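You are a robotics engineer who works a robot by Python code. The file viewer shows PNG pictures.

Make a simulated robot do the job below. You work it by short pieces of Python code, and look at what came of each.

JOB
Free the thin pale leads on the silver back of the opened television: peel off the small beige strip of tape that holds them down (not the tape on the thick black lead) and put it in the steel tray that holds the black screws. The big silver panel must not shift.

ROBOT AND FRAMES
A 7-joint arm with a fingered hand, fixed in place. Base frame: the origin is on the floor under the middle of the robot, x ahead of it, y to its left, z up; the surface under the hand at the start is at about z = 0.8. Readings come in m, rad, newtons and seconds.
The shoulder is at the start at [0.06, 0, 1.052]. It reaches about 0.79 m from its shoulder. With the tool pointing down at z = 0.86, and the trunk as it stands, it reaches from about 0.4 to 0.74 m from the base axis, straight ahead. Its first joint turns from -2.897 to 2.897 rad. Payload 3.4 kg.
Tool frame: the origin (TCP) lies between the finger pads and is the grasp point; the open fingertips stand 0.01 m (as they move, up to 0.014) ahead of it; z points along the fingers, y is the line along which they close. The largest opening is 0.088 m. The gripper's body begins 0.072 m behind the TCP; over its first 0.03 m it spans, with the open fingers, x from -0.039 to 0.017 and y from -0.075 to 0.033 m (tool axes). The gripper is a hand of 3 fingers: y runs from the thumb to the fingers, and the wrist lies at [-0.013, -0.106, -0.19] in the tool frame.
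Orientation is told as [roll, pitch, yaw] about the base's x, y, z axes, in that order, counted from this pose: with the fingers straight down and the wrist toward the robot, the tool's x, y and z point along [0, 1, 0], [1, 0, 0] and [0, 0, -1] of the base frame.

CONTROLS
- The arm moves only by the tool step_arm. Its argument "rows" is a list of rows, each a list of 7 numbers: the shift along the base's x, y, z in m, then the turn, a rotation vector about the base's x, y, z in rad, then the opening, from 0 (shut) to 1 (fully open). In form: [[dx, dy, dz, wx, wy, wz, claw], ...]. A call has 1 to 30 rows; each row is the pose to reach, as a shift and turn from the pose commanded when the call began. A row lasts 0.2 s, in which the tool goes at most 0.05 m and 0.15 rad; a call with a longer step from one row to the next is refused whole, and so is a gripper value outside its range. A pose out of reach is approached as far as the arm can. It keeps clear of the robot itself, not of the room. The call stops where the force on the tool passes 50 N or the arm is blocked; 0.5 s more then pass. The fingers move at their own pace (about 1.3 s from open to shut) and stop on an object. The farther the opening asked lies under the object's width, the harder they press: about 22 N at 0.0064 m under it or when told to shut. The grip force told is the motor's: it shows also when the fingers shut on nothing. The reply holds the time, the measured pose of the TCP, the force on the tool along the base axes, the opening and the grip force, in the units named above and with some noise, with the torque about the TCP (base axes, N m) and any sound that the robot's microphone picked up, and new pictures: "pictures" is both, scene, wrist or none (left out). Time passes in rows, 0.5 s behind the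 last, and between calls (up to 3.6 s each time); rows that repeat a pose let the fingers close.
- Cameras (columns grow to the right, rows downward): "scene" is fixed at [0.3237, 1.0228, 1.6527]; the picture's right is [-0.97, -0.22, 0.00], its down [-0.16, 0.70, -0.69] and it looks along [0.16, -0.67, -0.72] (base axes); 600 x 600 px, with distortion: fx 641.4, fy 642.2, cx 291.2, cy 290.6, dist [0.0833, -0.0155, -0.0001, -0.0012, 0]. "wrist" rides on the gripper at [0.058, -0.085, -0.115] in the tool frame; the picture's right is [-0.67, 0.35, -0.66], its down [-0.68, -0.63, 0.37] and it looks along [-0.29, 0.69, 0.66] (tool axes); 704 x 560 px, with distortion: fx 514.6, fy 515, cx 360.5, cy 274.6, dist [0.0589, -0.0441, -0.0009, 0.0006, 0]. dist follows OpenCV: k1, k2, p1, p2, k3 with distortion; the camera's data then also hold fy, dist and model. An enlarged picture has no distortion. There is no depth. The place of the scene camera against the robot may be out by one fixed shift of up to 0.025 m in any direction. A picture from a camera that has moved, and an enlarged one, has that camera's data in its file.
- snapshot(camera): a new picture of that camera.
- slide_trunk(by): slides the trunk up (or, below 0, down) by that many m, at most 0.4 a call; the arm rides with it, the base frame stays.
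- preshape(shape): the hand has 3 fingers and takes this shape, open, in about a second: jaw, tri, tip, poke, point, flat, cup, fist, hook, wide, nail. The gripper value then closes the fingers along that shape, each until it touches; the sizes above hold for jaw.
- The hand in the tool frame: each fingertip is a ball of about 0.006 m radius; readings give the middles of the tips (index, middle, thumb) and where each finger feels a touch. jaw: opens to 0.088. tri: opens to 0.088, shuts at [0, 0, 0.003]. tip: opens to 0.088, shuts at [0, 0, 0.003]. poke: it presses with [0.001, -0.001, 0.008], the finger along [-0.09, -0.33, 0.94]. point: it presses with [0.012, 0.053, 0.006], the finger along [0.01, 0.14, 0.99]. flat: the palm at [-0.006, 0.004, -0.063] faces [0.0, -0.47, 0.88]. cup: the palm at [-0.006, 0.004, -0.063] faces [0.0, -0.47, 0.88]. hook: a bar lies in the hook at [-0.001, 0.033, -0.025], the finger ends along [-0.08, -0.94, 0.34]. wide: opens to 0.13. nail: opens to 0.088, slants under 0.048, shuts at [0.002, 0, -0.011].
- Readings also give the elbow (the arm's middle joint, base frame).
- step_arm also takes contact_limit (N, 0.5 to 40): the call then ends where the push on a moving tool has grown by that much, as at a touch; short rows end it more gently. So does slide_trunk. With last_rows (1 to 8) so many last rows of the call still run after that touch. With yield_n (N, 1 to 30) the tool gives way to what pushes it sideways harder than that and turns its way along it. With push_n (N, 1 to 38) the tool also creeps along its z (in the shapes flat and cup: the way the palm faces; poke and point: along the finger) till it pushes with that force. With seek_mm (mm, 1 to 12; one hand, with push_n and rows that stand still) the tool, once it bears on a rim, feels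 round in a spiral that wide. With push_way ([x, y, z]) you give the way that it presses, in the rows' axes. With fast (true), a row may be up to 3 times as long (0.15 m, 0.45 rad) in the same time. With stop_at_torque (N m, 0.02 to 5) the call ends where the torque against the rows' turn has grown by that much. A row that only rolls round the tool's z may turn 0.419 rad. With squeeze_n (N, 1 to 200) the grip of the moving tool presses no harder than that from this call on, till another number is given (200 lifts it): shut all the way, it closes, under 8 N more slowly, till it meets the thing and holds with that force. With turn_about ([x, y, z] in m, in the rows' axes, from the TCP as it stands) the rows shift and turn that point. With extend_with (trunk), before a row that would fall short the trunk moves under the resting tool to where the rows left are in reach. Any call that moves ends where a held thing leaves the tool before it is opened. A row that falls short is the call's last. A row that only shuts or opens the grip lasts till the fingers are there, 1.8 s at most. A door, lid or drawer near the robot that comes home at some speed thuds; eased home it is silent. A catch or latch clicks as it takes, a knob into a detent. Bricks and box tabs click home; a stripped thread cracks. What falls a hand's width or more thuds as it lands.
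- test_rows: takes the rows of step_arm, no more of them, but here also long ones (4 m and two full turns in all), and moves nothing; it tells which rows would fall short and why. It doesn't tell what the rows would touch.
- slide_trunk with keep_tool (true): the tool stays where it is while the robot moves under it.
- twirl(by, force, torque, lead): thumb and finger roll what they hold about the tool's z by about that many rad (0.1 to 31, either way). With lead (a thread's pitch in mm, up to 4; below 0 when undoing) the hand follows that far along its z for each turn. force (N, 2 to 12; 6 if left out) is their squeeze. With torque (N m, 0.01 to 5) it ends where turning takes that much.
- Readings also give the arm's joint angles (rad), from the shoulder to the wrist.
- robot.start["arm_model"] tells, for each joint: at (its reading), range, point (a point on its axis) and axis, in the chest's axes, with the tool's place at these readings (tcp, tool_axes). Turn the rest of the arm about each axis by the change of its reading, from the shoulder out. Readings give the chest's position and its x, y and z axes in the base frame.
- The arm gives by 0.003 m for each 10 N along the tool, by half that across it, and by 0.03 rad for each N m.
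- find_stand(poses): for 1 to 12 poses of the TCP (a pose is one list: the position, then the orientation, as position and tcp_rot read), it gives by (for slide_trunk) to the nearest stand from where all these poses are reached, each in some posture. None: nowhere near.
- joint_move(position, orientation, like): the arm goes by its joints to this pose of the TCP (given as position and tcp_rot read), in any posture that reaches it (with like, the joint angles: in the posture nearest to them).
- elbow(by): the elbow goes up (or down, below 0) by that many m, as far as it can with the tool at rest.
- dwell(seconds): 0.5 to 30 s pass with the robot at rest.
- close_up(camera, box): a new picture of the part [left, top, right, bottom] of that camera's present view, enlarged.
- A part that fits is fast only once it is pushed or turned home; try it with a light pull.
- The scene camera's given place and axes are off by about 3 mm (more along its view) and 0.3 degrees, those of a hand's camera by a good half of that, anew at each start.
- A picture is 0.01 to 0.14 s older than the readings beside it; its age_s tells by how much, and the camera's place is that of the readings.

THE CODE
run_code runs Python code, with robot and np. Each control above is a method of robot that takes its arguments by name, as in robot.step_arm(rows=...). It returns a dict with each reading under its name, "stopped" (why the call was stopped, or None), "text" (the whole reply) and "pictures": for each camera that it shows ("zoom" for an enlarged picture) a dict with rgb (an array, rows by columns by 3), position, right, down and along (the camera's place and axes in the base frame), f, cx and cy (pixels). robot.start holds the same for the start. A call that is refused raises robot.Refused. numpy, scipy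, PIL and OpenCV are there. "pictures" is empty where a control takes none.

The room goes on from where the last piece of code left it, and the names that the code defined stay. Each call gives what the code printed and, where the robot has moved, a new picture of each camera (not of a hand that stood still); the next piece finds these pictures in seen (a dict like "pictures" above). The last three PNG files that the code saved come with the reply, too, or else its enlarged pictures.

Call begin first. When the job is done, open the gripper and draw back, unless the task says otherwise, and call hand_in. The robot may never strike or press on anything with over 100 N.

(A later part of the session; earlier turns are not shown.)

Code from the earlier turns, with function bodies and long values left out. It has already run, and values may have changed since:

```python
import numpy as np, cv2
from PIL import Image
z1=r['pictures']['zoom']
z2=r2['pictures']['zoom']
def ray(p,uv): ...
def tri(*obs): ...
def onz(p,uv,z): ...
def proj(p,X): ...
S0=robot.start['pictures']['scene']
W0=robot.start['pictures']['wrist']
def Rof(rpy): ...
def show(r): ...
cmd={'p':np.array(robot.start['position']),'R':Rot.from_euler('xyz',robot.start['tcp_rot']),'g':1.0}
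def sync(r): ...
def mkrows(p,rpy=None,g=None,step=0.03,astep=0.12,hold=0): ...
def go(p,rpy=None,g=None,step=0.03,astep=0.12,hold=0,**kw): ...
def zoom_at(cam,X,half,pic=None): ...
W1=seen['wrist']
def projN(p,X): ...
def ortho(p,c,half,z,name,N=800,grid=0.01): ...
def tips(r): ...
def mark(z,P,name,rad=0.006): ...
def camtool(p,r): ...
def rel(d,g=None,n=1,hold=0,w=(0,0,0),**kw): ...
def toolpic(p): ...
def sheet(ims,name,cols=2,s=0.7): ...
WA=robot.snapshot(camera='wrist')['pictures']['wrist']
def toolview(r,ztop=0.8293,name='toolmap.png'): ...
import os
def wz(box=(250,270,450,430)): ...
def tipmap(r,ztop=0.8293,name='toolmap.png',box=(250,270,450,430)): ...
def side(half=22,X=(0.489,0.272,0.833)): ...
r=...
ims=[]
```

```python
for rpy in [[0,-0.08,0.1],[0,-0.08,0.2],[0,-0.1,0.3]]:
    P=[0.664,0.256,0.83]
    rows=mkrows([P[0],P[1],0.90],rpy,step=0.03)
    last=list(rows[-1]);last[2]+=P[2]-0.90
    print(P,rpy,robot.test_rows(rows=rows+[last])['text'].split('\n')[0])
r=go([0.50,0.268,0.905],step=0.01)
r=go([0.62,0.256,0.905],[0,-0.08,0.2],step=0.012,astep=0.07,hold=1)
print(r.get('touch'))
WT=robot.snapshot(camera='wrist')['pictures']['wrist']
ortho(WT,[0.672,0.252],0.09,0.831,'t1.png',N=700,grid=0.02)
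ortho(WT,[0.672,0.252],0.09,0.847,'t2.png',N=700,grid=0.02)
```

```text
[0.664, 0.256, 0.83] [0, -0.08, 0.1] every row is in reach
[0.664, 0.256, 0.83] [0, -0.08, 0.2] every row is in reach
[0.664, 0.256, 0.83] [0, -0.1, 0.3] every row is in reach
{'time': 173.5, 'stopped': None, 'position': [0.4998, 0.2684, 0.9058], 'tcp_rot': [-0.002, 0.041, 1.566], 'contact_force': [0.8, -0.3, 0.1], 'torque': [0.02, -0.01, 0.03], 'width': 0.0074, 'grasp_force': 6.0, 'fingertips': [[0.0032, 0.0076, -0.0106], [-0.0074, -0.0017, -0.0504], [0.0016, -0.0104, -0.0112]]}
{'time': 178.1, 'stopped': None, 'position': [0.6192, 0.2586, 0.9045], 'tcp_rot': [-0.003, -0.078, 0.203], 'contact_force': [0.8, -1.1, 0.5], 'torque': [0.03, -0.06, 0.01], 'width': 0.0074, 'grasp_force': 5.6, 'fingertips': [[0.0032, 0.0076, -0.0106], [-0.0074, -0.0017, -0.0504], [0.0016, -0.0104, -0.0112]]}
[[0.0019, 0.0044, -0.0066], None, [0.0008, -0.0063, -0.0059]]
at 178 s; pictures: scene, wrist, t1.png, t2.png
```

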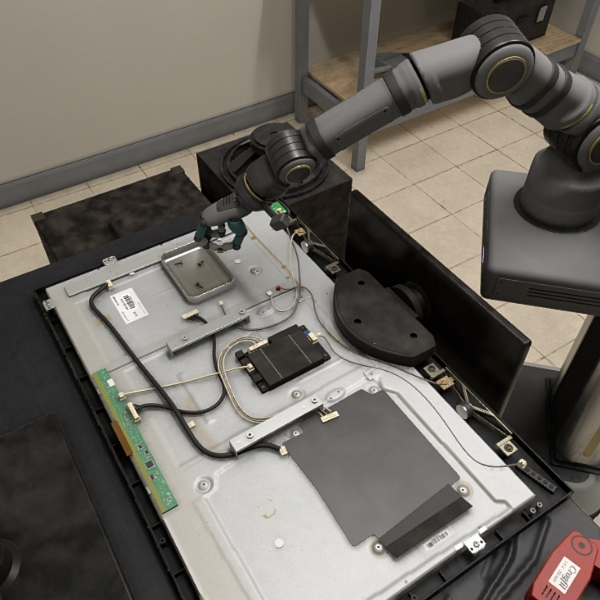

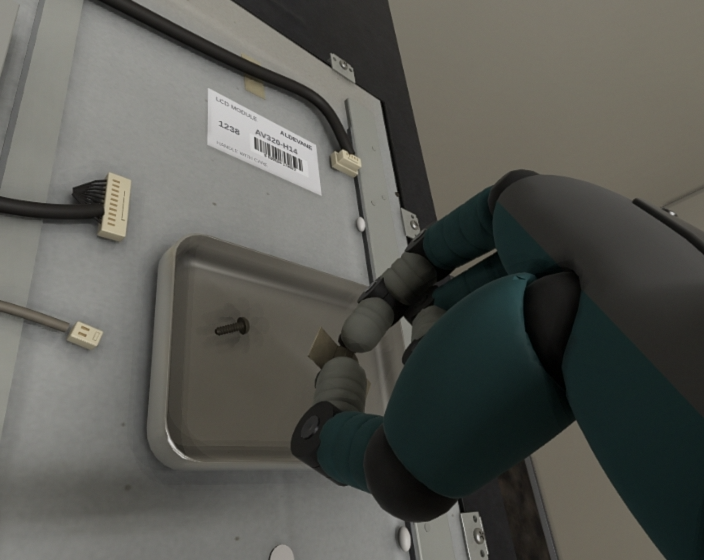

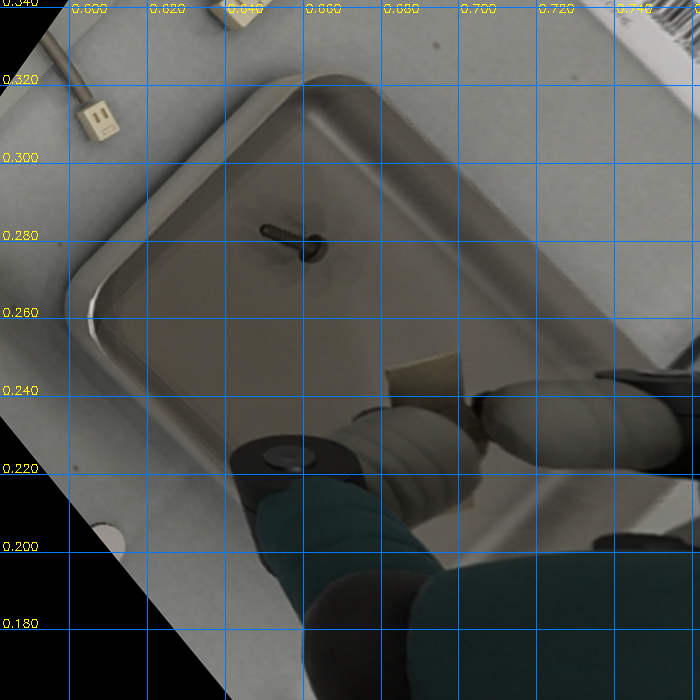

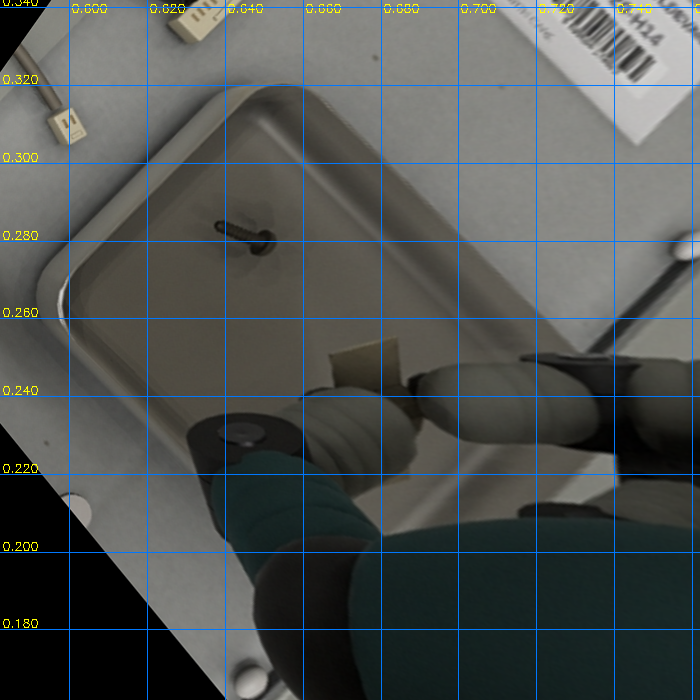

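```python
r=go([0.663,0.255,0.89],[0,-0.06,0.12],step=0.01,hold=1)
r=go([0.663,0.255,0.855],step=0.007,hold=1)
a=side(50,(0.675,0.255,0.845))
r=go([0.663,0.255,0.833],step=0.003,hold=2,contact_limit=2.0)
print(r.get('touch'))
b=side(40,(0.675,0.255,0.84))
sheet([a,b],'sheet.png',s=0.9)
```

```text
{'time': 179.7, 'stopped': None, 'position': [0.6618, 0.2577, 0.89], 'tcp_rot': [-0.001, -0.061, 0.125], 'contact_force': [0.2, -0.4, 0.0], 'torque': [-0.01, 0.05, 0.03], 'width': 0.0074, 'grasp_force': 6.2, 'fingertips': [[0.0032, 0.0076, -0.0106], [-0.0074, -0.0017, -0.0504], [0.0016, -0.0104, -0.0112]]}
{'time': 181.4, 'stopped': None, 'position': [0.6622, 0.2564, 0.855], 'tcp_rot': [-0.003, -0.062, 0.124], 'contact_force': [0.3, 0.1, 0.0], 'torque': [-0.03, 0.03, 0.0], 'width': 0.0074, 'grasp_force': 5.9, 'fingertips': [[0.0032, 0.0076, -0.0106], [-0.0074, -0.0017, -0.0504], [0.0016, -0.0104, -0.0112]]}
{'time': 183.6, 'stopped': None, 'position': [0.6619, 0.2559, 0.8327], 'tcp_rot': [-0.003, -0.062, 0.124], 'contact_force': [-1.2, 1.0, -0.7], 'torque': [-0.02, 0.01, 0.0], 'width': 0.0074, 'grasp_force': 6.5, 'fingertips': [[0.0032, 0.0076, -0.0106], [-0.0074, -0.0017, -0.0504], [0.0016, -0.0104, -0.0112]]}
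[[0.0027, 0.004, -0.0072], None, [0.001, -0.0065, -0.0062]]
at 184 s; pictures: scene, wrist, sheet.png
```

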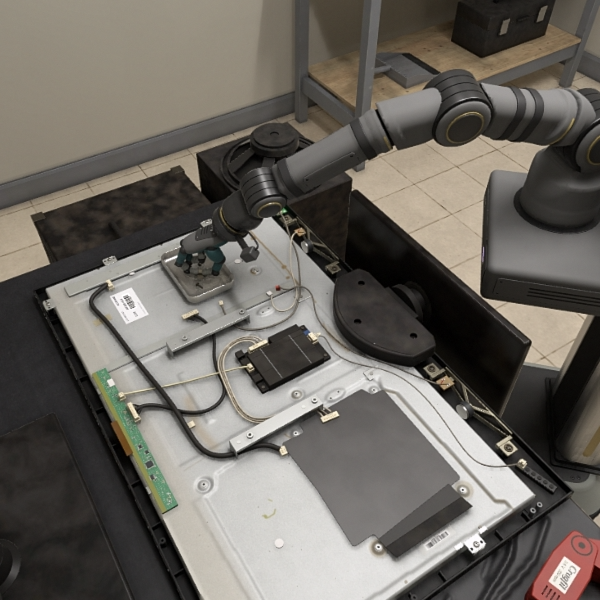

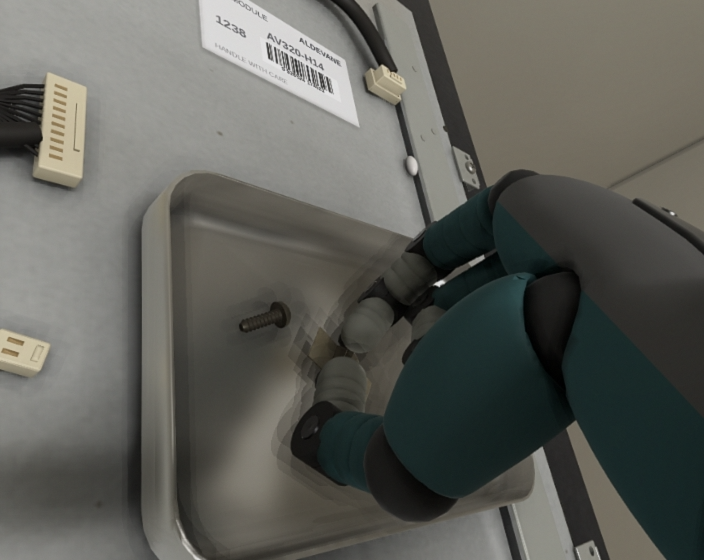

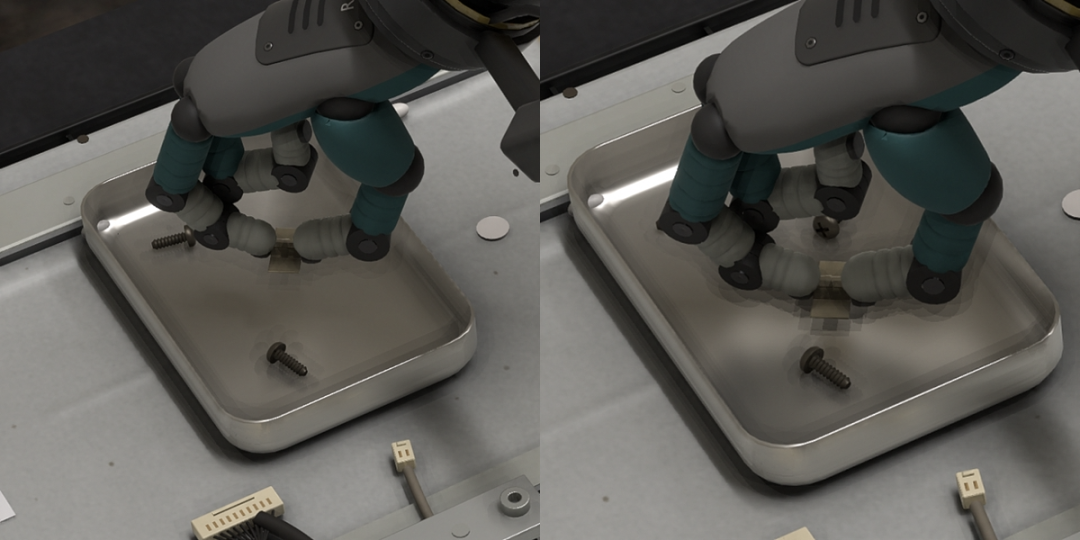

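```python
r=rel([0,0,-0.0045],n=5,hold=1,contact_limit=1.5)
r=rel([0,0,0],g=0.2,n=5)
a=side(40,(0.675,0.255,0.84))
r=rel([0,0,0.015],n=5,hold=1)
b=side(40,(0.675,0.255,0.84))
r=rel([0,0,0.045],n=4,hold=1)
c=side(40,(0.675,0.255,0.84))
d=zoom_at('wrist',np.array([0.663,0.255,0.831]),120)['rgb']
sheet([a,b,c,d],'sheet.png',s=0.8)
```

```text
{'time': 185.1, 'stopped': None, 'position': [0.6623, 0.2546, 0.8283], 'tcp_rot': [-0.003, -0.062, 0.124], 'contact_force': [0.3, 0.3, 0.2], 'mean force': None, 'width': 0.0073, 'grasp_force': 5.9, 'fingertips': [[0.0032, 0.0076, -0.0106], [-0.0074, -0.0017, -0.0504], [0.0016, -0.0104, -0.0112]], 'touch': [[0.0021, 0.0044, -0.0068], None, [0.0012, -0.0064, -0.0064]]}
{'time': 186.8, 'stopped': None, 'position': [0.6621, 0.2547, 0.8282], 'tcp_rot': [-0.003, -0.062, 0.124], 'contact_force': [-0.6, 0.0, 0.3], 'mean force': [0.03, -0.11, 0.15], 'width': 0.0173, 'grasp_force': 0.0, 'fingertips': [[0.0018, 0.0148, -0.0106], [-0.0067, -0.0033, -0.04], [0.0012, -0.0148, -0.0111]], 'touch': None}
{'time': 188.4, 'stopped': None, 'position': [0.6629, 0.2559, 0.8408], 'tcp_rot': [-0.003, -0.062, 0.124], 'contact_force': [-0.5, -0.2, -0.3], 'mean force': None, 'width': 0.0173, 'grasp_force': 0.0, 'fingertips': [[0.0018, 0.0148, -0.0106], [-0.0067, -0.0033, -0.04], [0.0012, -0.0148, -0.0111]], 'touch': None}
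{'time': 189.7, 'stopped': None, 'position': [0.6624, 0.255, 0.8874], 'tcp_rot': [-0.003, -0.062, 0.124], 'contact_force': [0.2, -0.7, 0.4], 'mean force': None, 'width': 0.0173, 'grasp_force': 0.1, 'fingertips': [[0.0018, 0.0148, -0.0106], [-0.0067, -0.0033, -0.04], [0.0012, -0.0148, -0.0111]], 'touch': None}
at 190 s; pictures: scene, wrist, sheet.png
```

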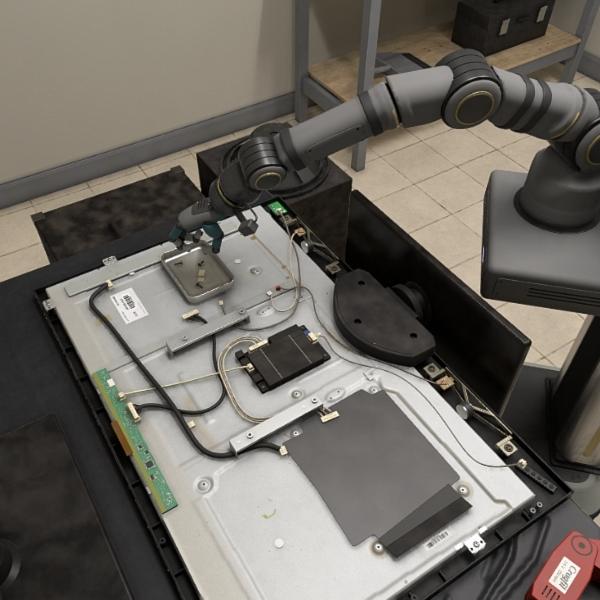

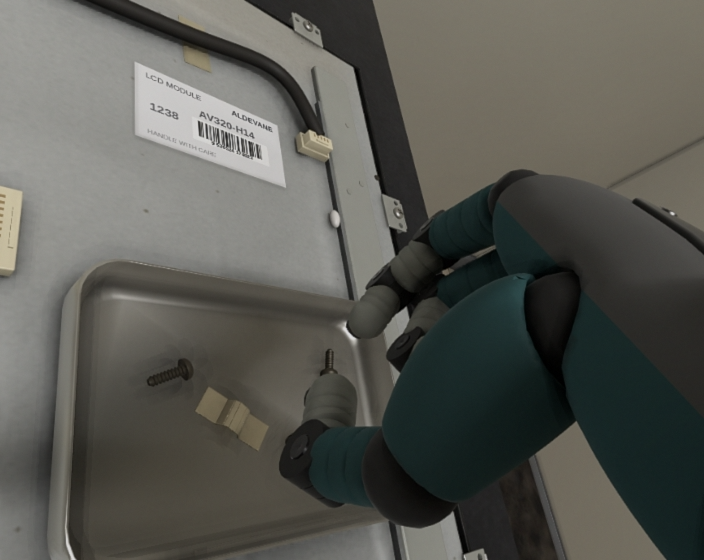

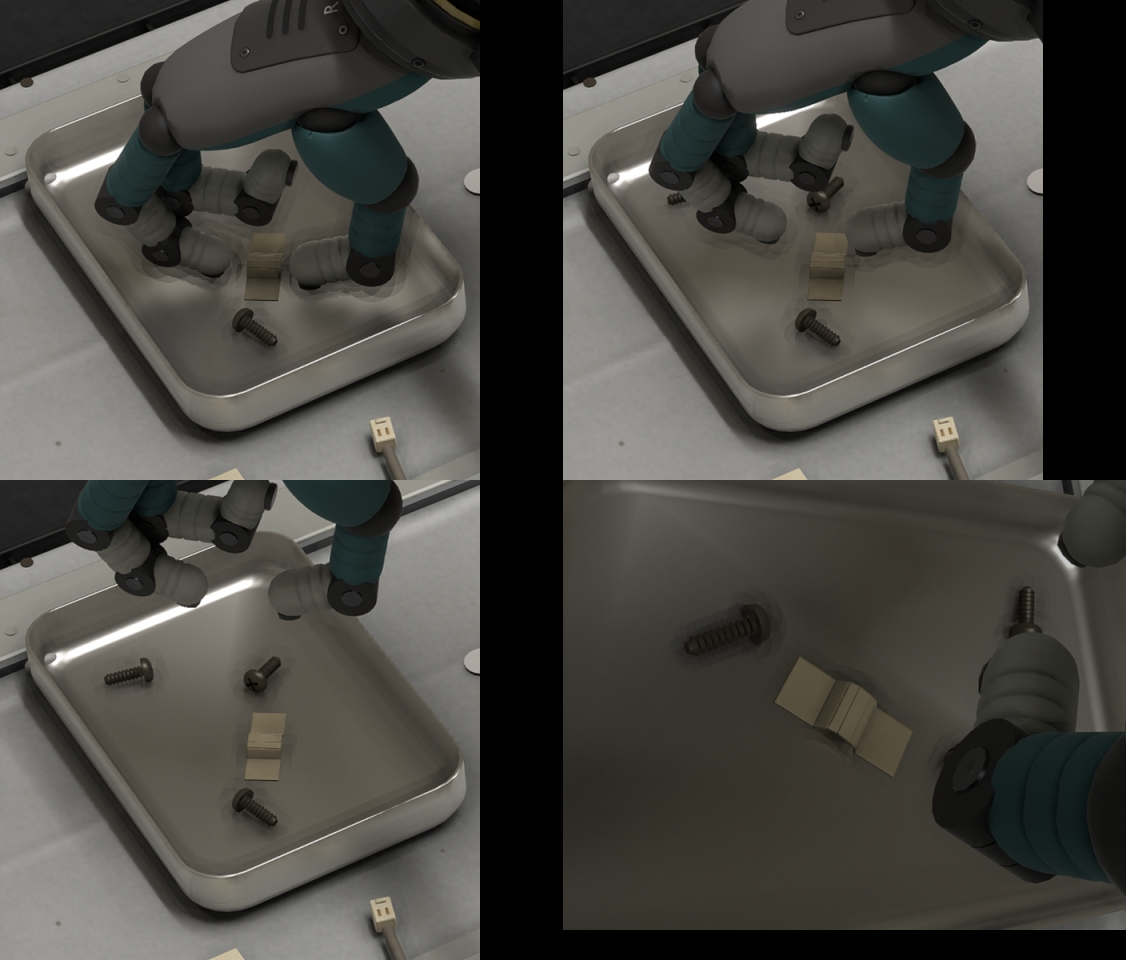

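```python
r=go([0.62,0.26,0.92],step=0.015)
r=go([0.47,0.283,0.95],[0,0,0.1],g=0.5,step=0.025,hold=2)
Wn=robot.snapshot(camera='wrist')['pictures']['wrist']
C=np.array([0.505,0.275,0.833])
zn=zoom_at('wrist',C,110,Wn)
a=ortho(W1,C,0.06,0.834,'t1.png',N=600,grid=0.02)
b=ortho(zn,C,0.06,0.834,'t2.png',N=600,grid=0.02)
zs=robot.close_up(camera='scene',box=[240,250,350,360])['pictures']['zoom']
sheet([a,b,z1['rgb'],zs['rgb']],'sheet.png',s=1.0)
zw=zoom_at('wrist',np.array([0.527,0.268,0.834]),47,Wn)
Image.fromarray(zw['rgb']).save('w.png')
```

```text
{'time': 191.0, 'stopped': None, 'position': [0.6206, 0.2606, 0.9191], 'tcp_rot': [-0.001, -0.066, 0.124], 'contact_force': [-0.1, -0.7, -0.4], 'torque': [0.03, -0.02, 0.02], 'width': 0.0173, 'grasp_force': 0.1, 'fingertips': [[0.0018, 0.0148, -0.0106], [-0.0067, -0.0033, -0.04], [0.0012, -0.0148, -0.0111]]}
{'time': 193.0, 'stopped': None, 'position': [0.4684, 0.2841, 0.9503], 'tcp_rot': [0.005, -0.001, 0.098], 'contact_force': [0.0, 0.1, 0.4], 'torque': [-0.01, 0.0, -0.01], 'width': 0.0422, 'grasp_force': 0.1, 'fingertips': [[0.0006, 0.0285, -0.0102], [-0.0067, -0.0033, -0.04], [-0.0003, -0.028, -0.011]]}
at 193 s; pictures: scene, wrist, t2.png, sheet.png, w.png
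```

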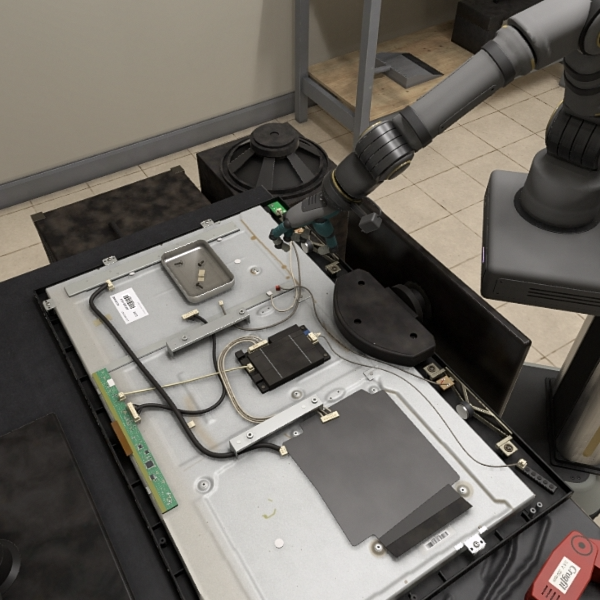

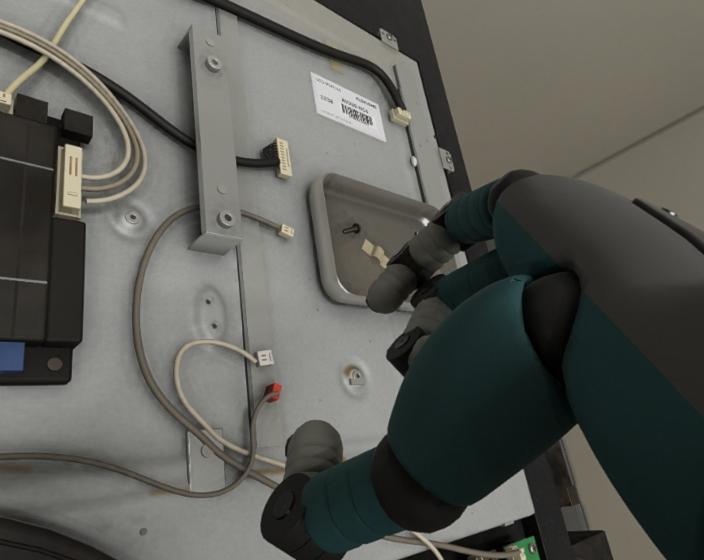

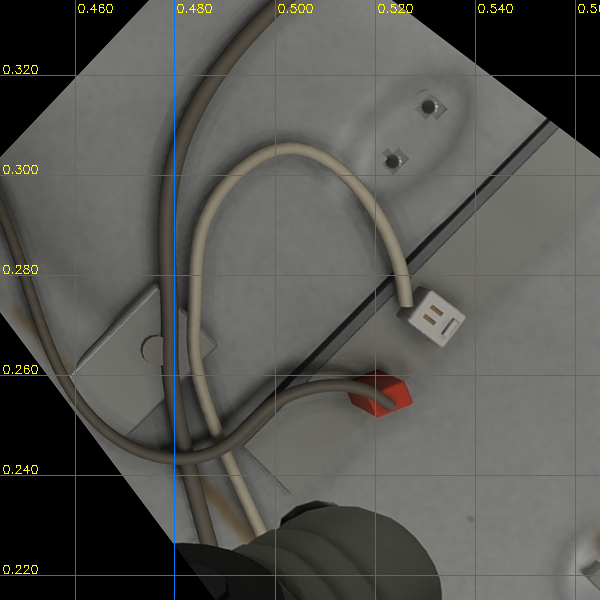

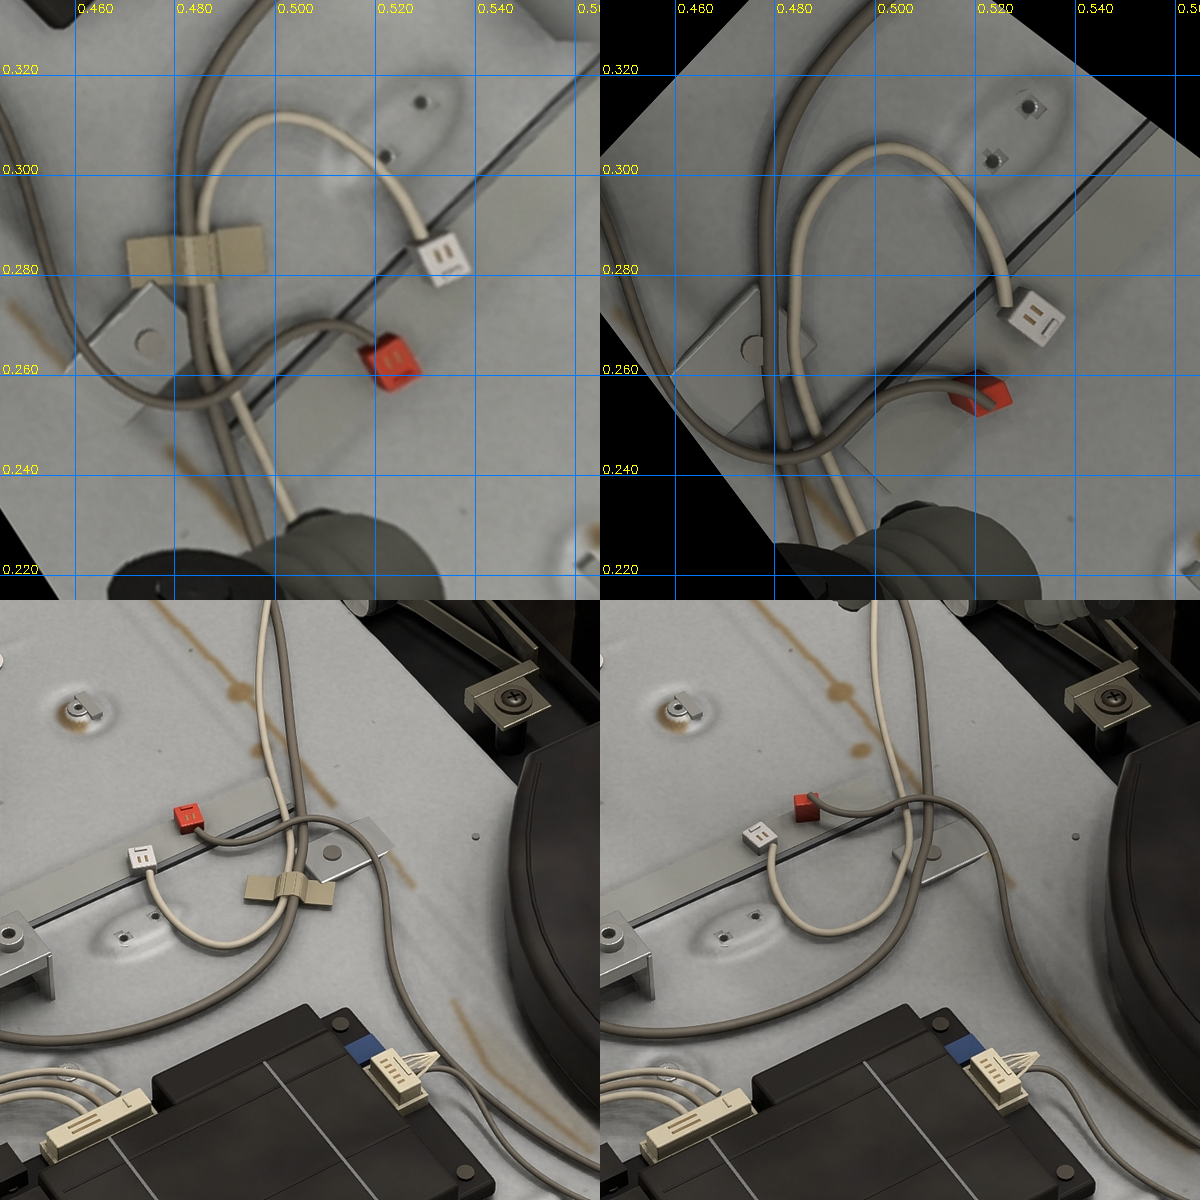

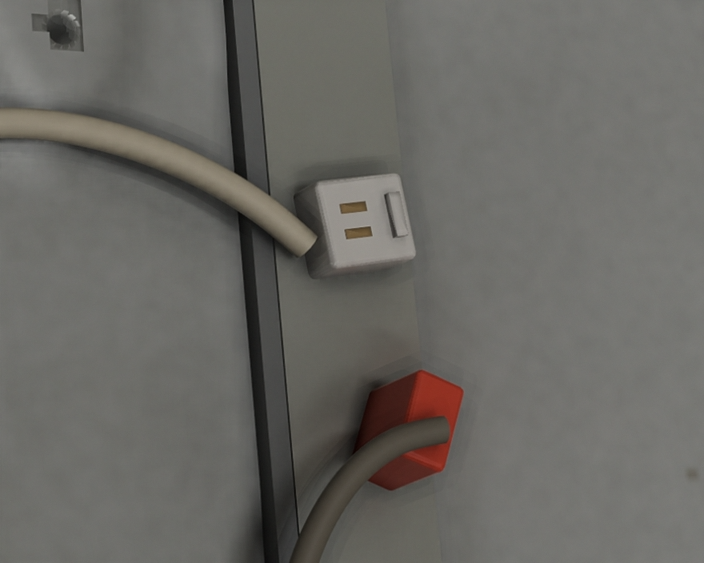

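```python
r=go([0.50,0.25,0.91],[0,0,1.4],g=0.5,step=0.02,hold=2)
zw2=zoom_at('wrist',np.array([0.527,0.266,0.834]),47)
Image.fromarray(zw2['rgb']).save('w.png')
for n,uv in [('r1',(421,371)),('r2',(463,388)),('r3',(445,470)),('r4',(408,455))]:
    print(n,onz(zw,uv,0.839))
for n,uv in [('w1',(314,182)),('w2',(399,174)),('w3',(415,257)),('w4',(331,267))]:
    print(n,onz(zw,uv,0.836))
# start orientation from the first enlarged wrist picture
def big(z,box,s=6):
    l,t,r_,b=box;return cv2.resize(z['rgb'][t:b,l:r_],None,fx=s,fy=s,interpolation=cv2.INTER_CUBIC)
Image.fromarray(big(z2,(390,90,520,270),5)).save('start.png')
a=ortho(z2,[0.53,0.272],0.022,0.836,'t1.png',N=600,grid=0.01)
b=ortho(zw,[0.53,0.272],0.022,0.836,'t1.png',N=600,grid=0.01)
os.remove('t1.png')
sheet([a,b],'sheet.png',s=1.0)
```

```text
{'time': 195.8, 'stopped': None, 'position': [0.4999, 0.2486, 0.9107], 'tcp_rot': [0.004, 0.006, 1.399], 'contact_force': [0.7, -0.1, -0.3], 'torque': [-0.05, -0.02, 0.0], 'width': 0.0422, 'grasp_force': 0.1, 'fingertips': [[0.0006, 0.0285, -0.0102], [-0.0067, -0.0033, -0.04], [-0.0003, -0.028, -0.011]]}
r1 [0.5226 0.26   0.839 ]
r2 [0.5245 0.256  0.839 ]
r3 [0.5175 0.2529 0.839 ]
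r4 [0.516  0.2564 0.839 ]
w1 [0.5299 0.2775 0.836 ]
w2 [0.5369 0.2719 0.836 ]
w3 [0.5321 0.266  0.836 ]
w4 [0.5252 0.2714 0.836 ]
at 196 s; pictures: scene, wrist, w.png, start.png, sheet.png
```

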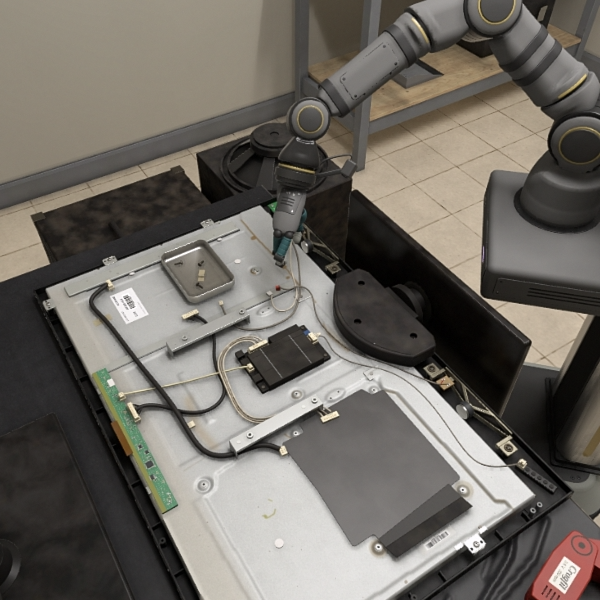

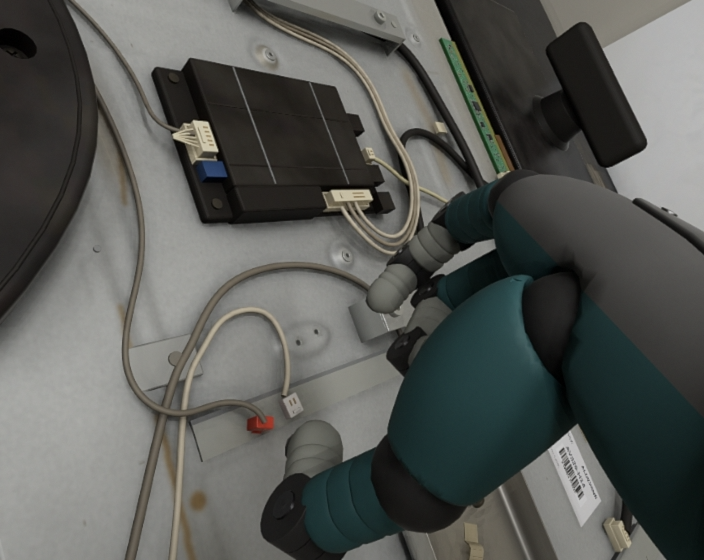

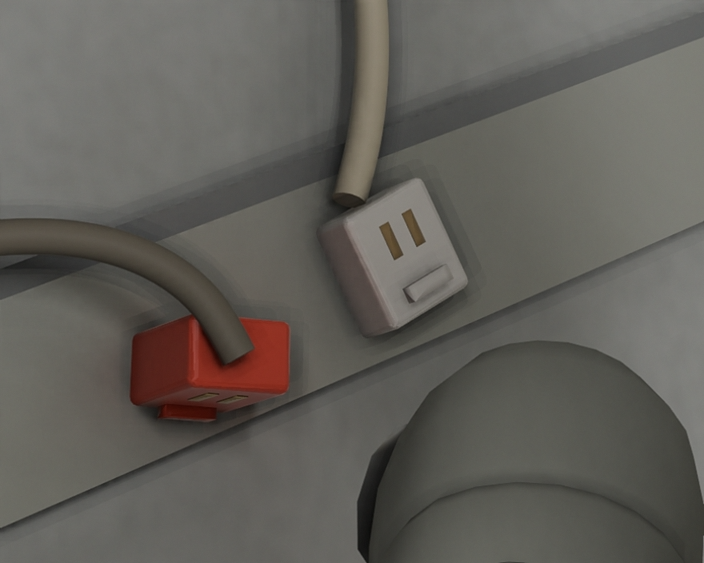

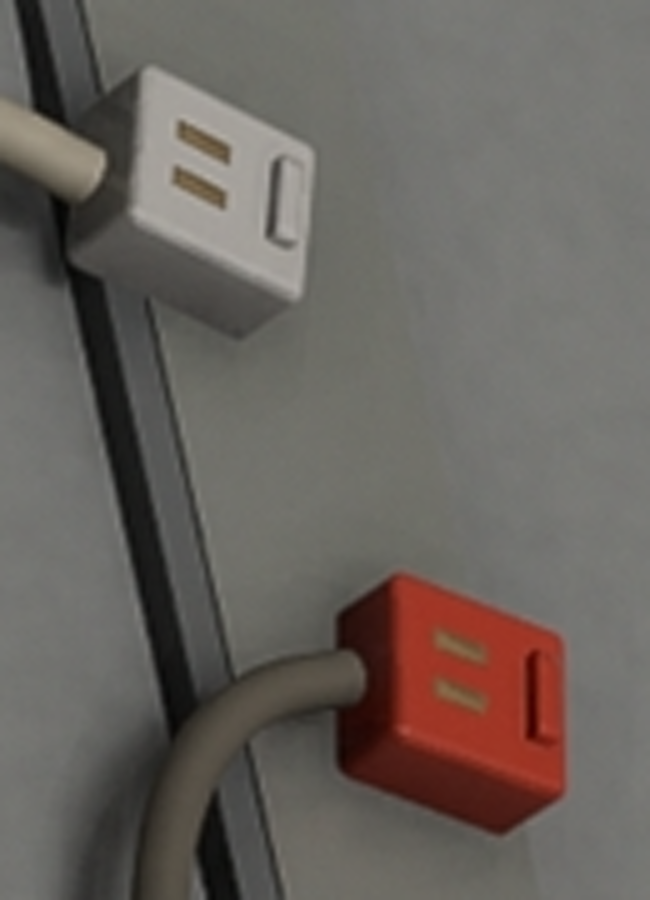

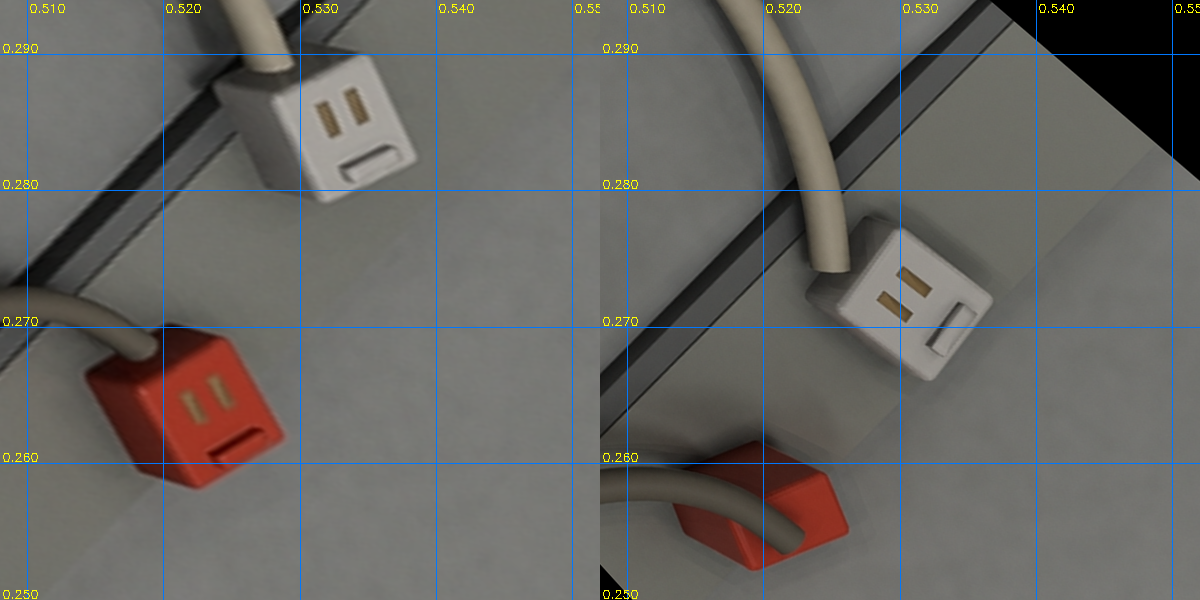

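```python
RP=[]
for a,b in [((421,371),(288,321)),((463,388),(288,389)),((445,470),(190,389)),((408,455),(190,317))]:
    X,e=tri((zw,a),(zw2,b));RP.append(X);print(X,np.array(e))
WP=[]
for a,b in [((314,182),(420,178)),((399,174),(468,283)),((415,257),(391,329)),((331,267),(343,215))]:
    X,e=tri((zw,a),(zw2,b));WP.append(X);print(X,np.array(e))
RC=np.mean(RP,0);WC=np.mean(WP,0);print(RC,WC)
r=robot.preshape(shape='tip');cmd['g']=1.0
psi=np.radians(26);u=np.array([-np.sin(psi),np.cos(psi),0])
P=RC-u*0.0125
r=go([P[0],P[1],0.89],[0,0,psi],g=0.0,step=0.02,hold=4,squeeze_n=3)
r=go([P[0],P[1],0.856],step=0.008,hold=2)
z=tipmap(r,ztop=RC[2],box=(200,280,440,480))
Image.fromarray(z['rgb']).save('w.png')
Image.fromarray(side(22,(0.528,0.258,0.84))).save('s.png')
```

```text
[0.522  0.2597 0.8381] [0.001 0.001]
[0.524  0.2556 0.8379] [0.001 0.001]
[0.5172 0.2524 0.8376] [0.001 0.001]
[0.5148 0.2563 0.8388] [0.0011 0.0011]
[0.5306 0.2768 0.8332] [0.0009 0.0009]
[0.5373 0.2713 0.8337] [0.001 0.001]
[0.5325 0.2652 0.8335] [0.0011 0.0011]
[0.5254 0.2708 0.8337] [0.001 0.001]
[0.5195 0.256  0.8381] [0.5315 0.2711 0.8335]
{'time': 199.8, 'stopped': None, 'position': [0.5239, 0.2447, 0.8922], 'tcp_rot': [0.002, -0.002, 0.45], 'contact_force': [0.9, 0.2, -1.3], 'torque': [0.01, -0.03, -0.01], 'width': 0.0016, 'grasp_force': 0.1, 'fingertips': [[0.0012, 0.0037, 0.0037], [-0.0067, -0.0033, -0.04], [-0.0007, -0.0135, 0.0031]]}
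{'time': 201.4, 'stopped': None, 'position': [0.5259, 0.2474, 0.8577], 'tcp_rot': [0.002, -0.002, 0.45], 'contact_force': [-1.2, -0.2, -0.6], 'torque': [0.03, 0.02, 0.01], 'width': 0.0003, 'grasp_force': 3.0, 'fingertips': [[0.002, 0.0004, 0.0025], [-0.0073, -0.0031, -0.0436], [-0.0007, -0.0077, 0.0026]]}
tcp from cam [0.5249 0.2476 0.856 ] tips [0.5244 0.2496 0.8535] [0.5182 0.2436 0.8533]
at 203 s; pictures: scene, wrist, toolmap.png, w.png, s.png
```

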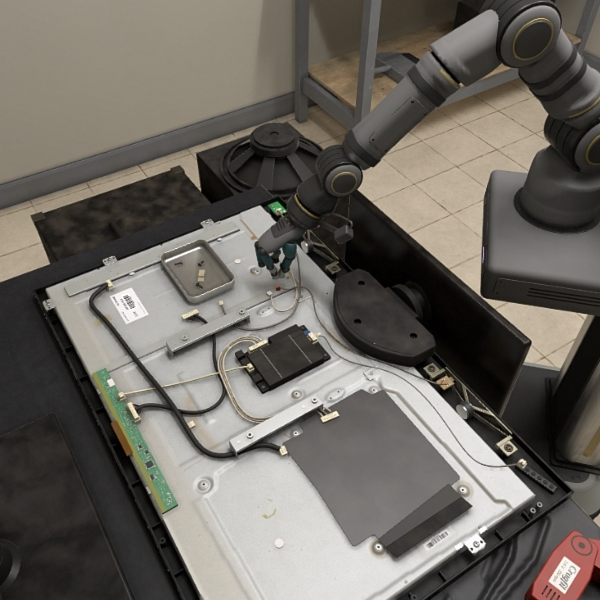

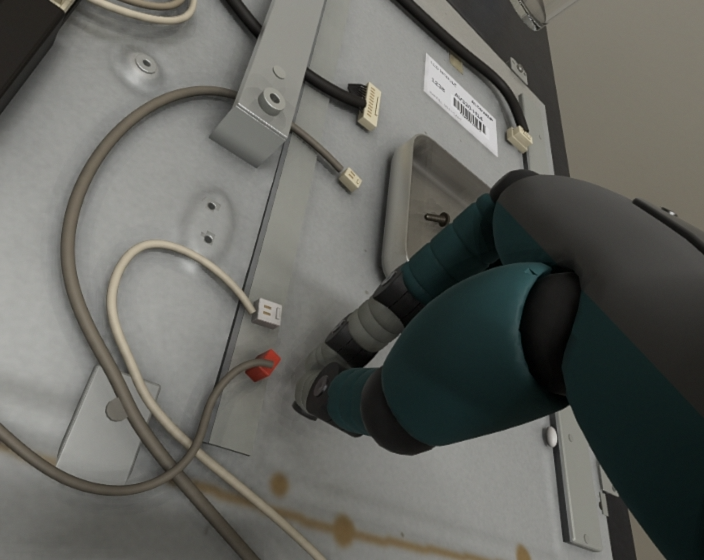

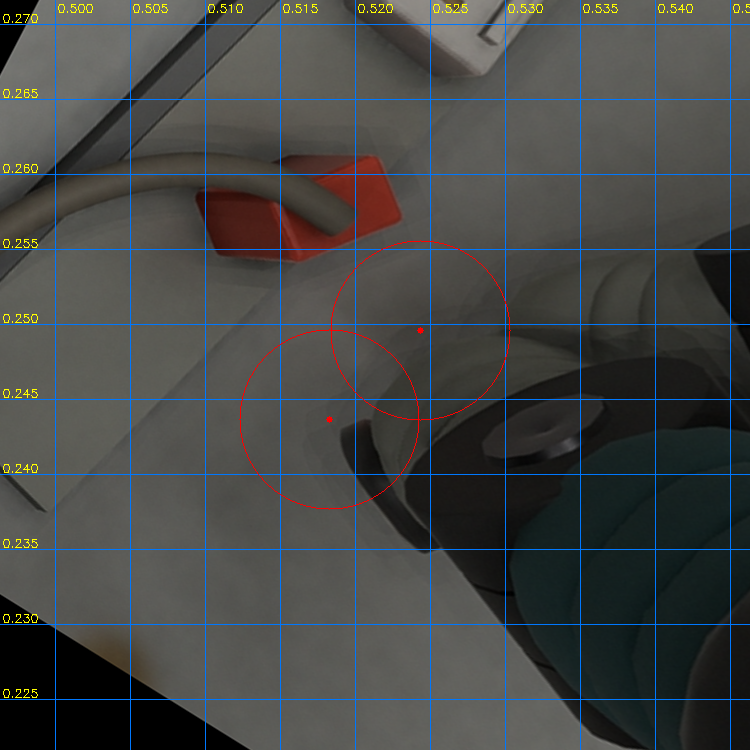

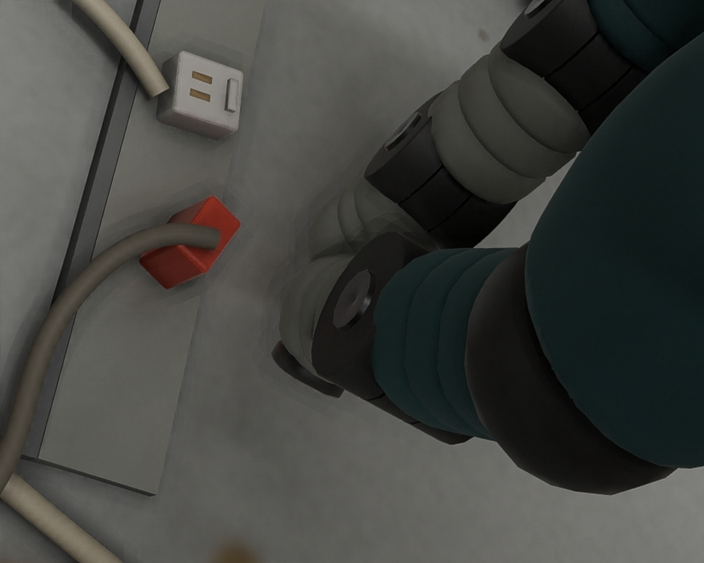

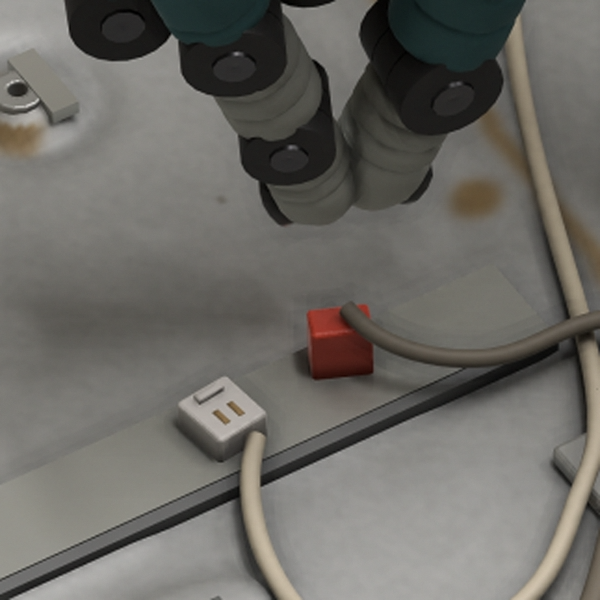

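```python
r=rel([0.0005,-0.0018,-0.008],n=2,hold=1)
r=go([cmd['p'][0],cmd['p'][1],0.8415],step=0.003,hold=2,contact_limit=2.5)
z=tipmap(r,ztop=RC[2],box=(200,280,440,480))
ims=[side(20,(0.526,0.26,0.838))]
for d in [0.005,0.003,0.002]:
    r=rel(u*d,n=3,hold=2,contact_limit=2.5)
    ims.append(side(20,(0.526,0.26,0.838)))
sheet(ims,'sheet.png',s=0.8)
Image.fromarray(wz((200,280,440,480))['rgb']).save('w.png')
```

```text
{'time': 205.6, 'stopped': None, 'position': [0.526, 0.2453, 0.8489], 'tcp_rot': [0.002, 0.0, 0.45], 'contact_force': [1.1, 0.2, 0.0], 'mean force': None, 'width': 0.0003, 'grasp_force': 3.1, 'fingertips': [[0.002, 0.0004, 0.0025], [-0.0072, -0.0032, -0.0453], [-0.0007, -0.0077, 0.0026]], 'touch': None}
{'time': 206.8, 'stopped': None, 'position': [0.5267, 0.2454, 0.8409], 'tcp_rot': [0.002, -0.002, 0.45], 'contact_force': [0.2, 0.8, -0.3], 'torque': [0.0, -0.06, 0.01], 'width': 0.0003, 'grasp_force': 3.1, 'fingertips': [[0.002, 0.0004, 0.0025], [-0.0072, -0.0032, -0.0453], [-0.0007, -0.0077, 0.0026]]}
tcp from cam [0.5269 0.2446 0.8398] tips [0.5264 0.2466 0.8373] [0.5202 0.2406 0.8371]
{'time': 209.2, 'stopped': None, 'position': [0.5258, 0.2488, 0.8415], 'tcp_rot': [0.002, 0.0, 0.45], 'contact_force': [-0.2, 0.3, 0.1], 'mean force': [0.16, -0.01, -0.18], 'width': 0.0003, 'grasp_force': 3.0, 'fingertips': [[0.002, 0.0004, 0.0025], [-0.0072, -0.0032, -0.0453], [-0.0007, -0.0077, 0.0026]], 'touch': None}
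{'time': 210.7, 'stopped': None, 'position': [0.5226, 0.2514, 0.8416], 'tcp_rot': [0.002, -0.002, 0.45], 'contact_force': [-0.3, -0.4, -0.4], 'mean force': [0.08, 0.3, 0.11], 'width': 0.0003, 'grasp_force': 3.0, 'fingertips': [[0.002, 0.0004, 0.0025], [-0.0072, -0.0032, -0.0453], [-0.0007, -0.0077, 0.0026]], 'touch': None}
{'time': 212.1, 'stopped': None, 'position': [0.5206, 0.2525, 0.8412], 'tcp_rot': [0.002, -0.002, 0.45], 'contact_force': [-0.2, -0.2, 0.4], 'mean force': [0.07, -0.22, 0.43], 'width': 0.0003, 'grasp_force': 3.1, 'fingertips': [[0.002, 0.0004, 0.0025], [-0.0072, -0.0032, -0.0453], [-0.0007, -0.0077, 0.0026]], 'touch': None}
at 213 s; pictures: scene, wrist, toolmap.png, sheet.png, w.png
```

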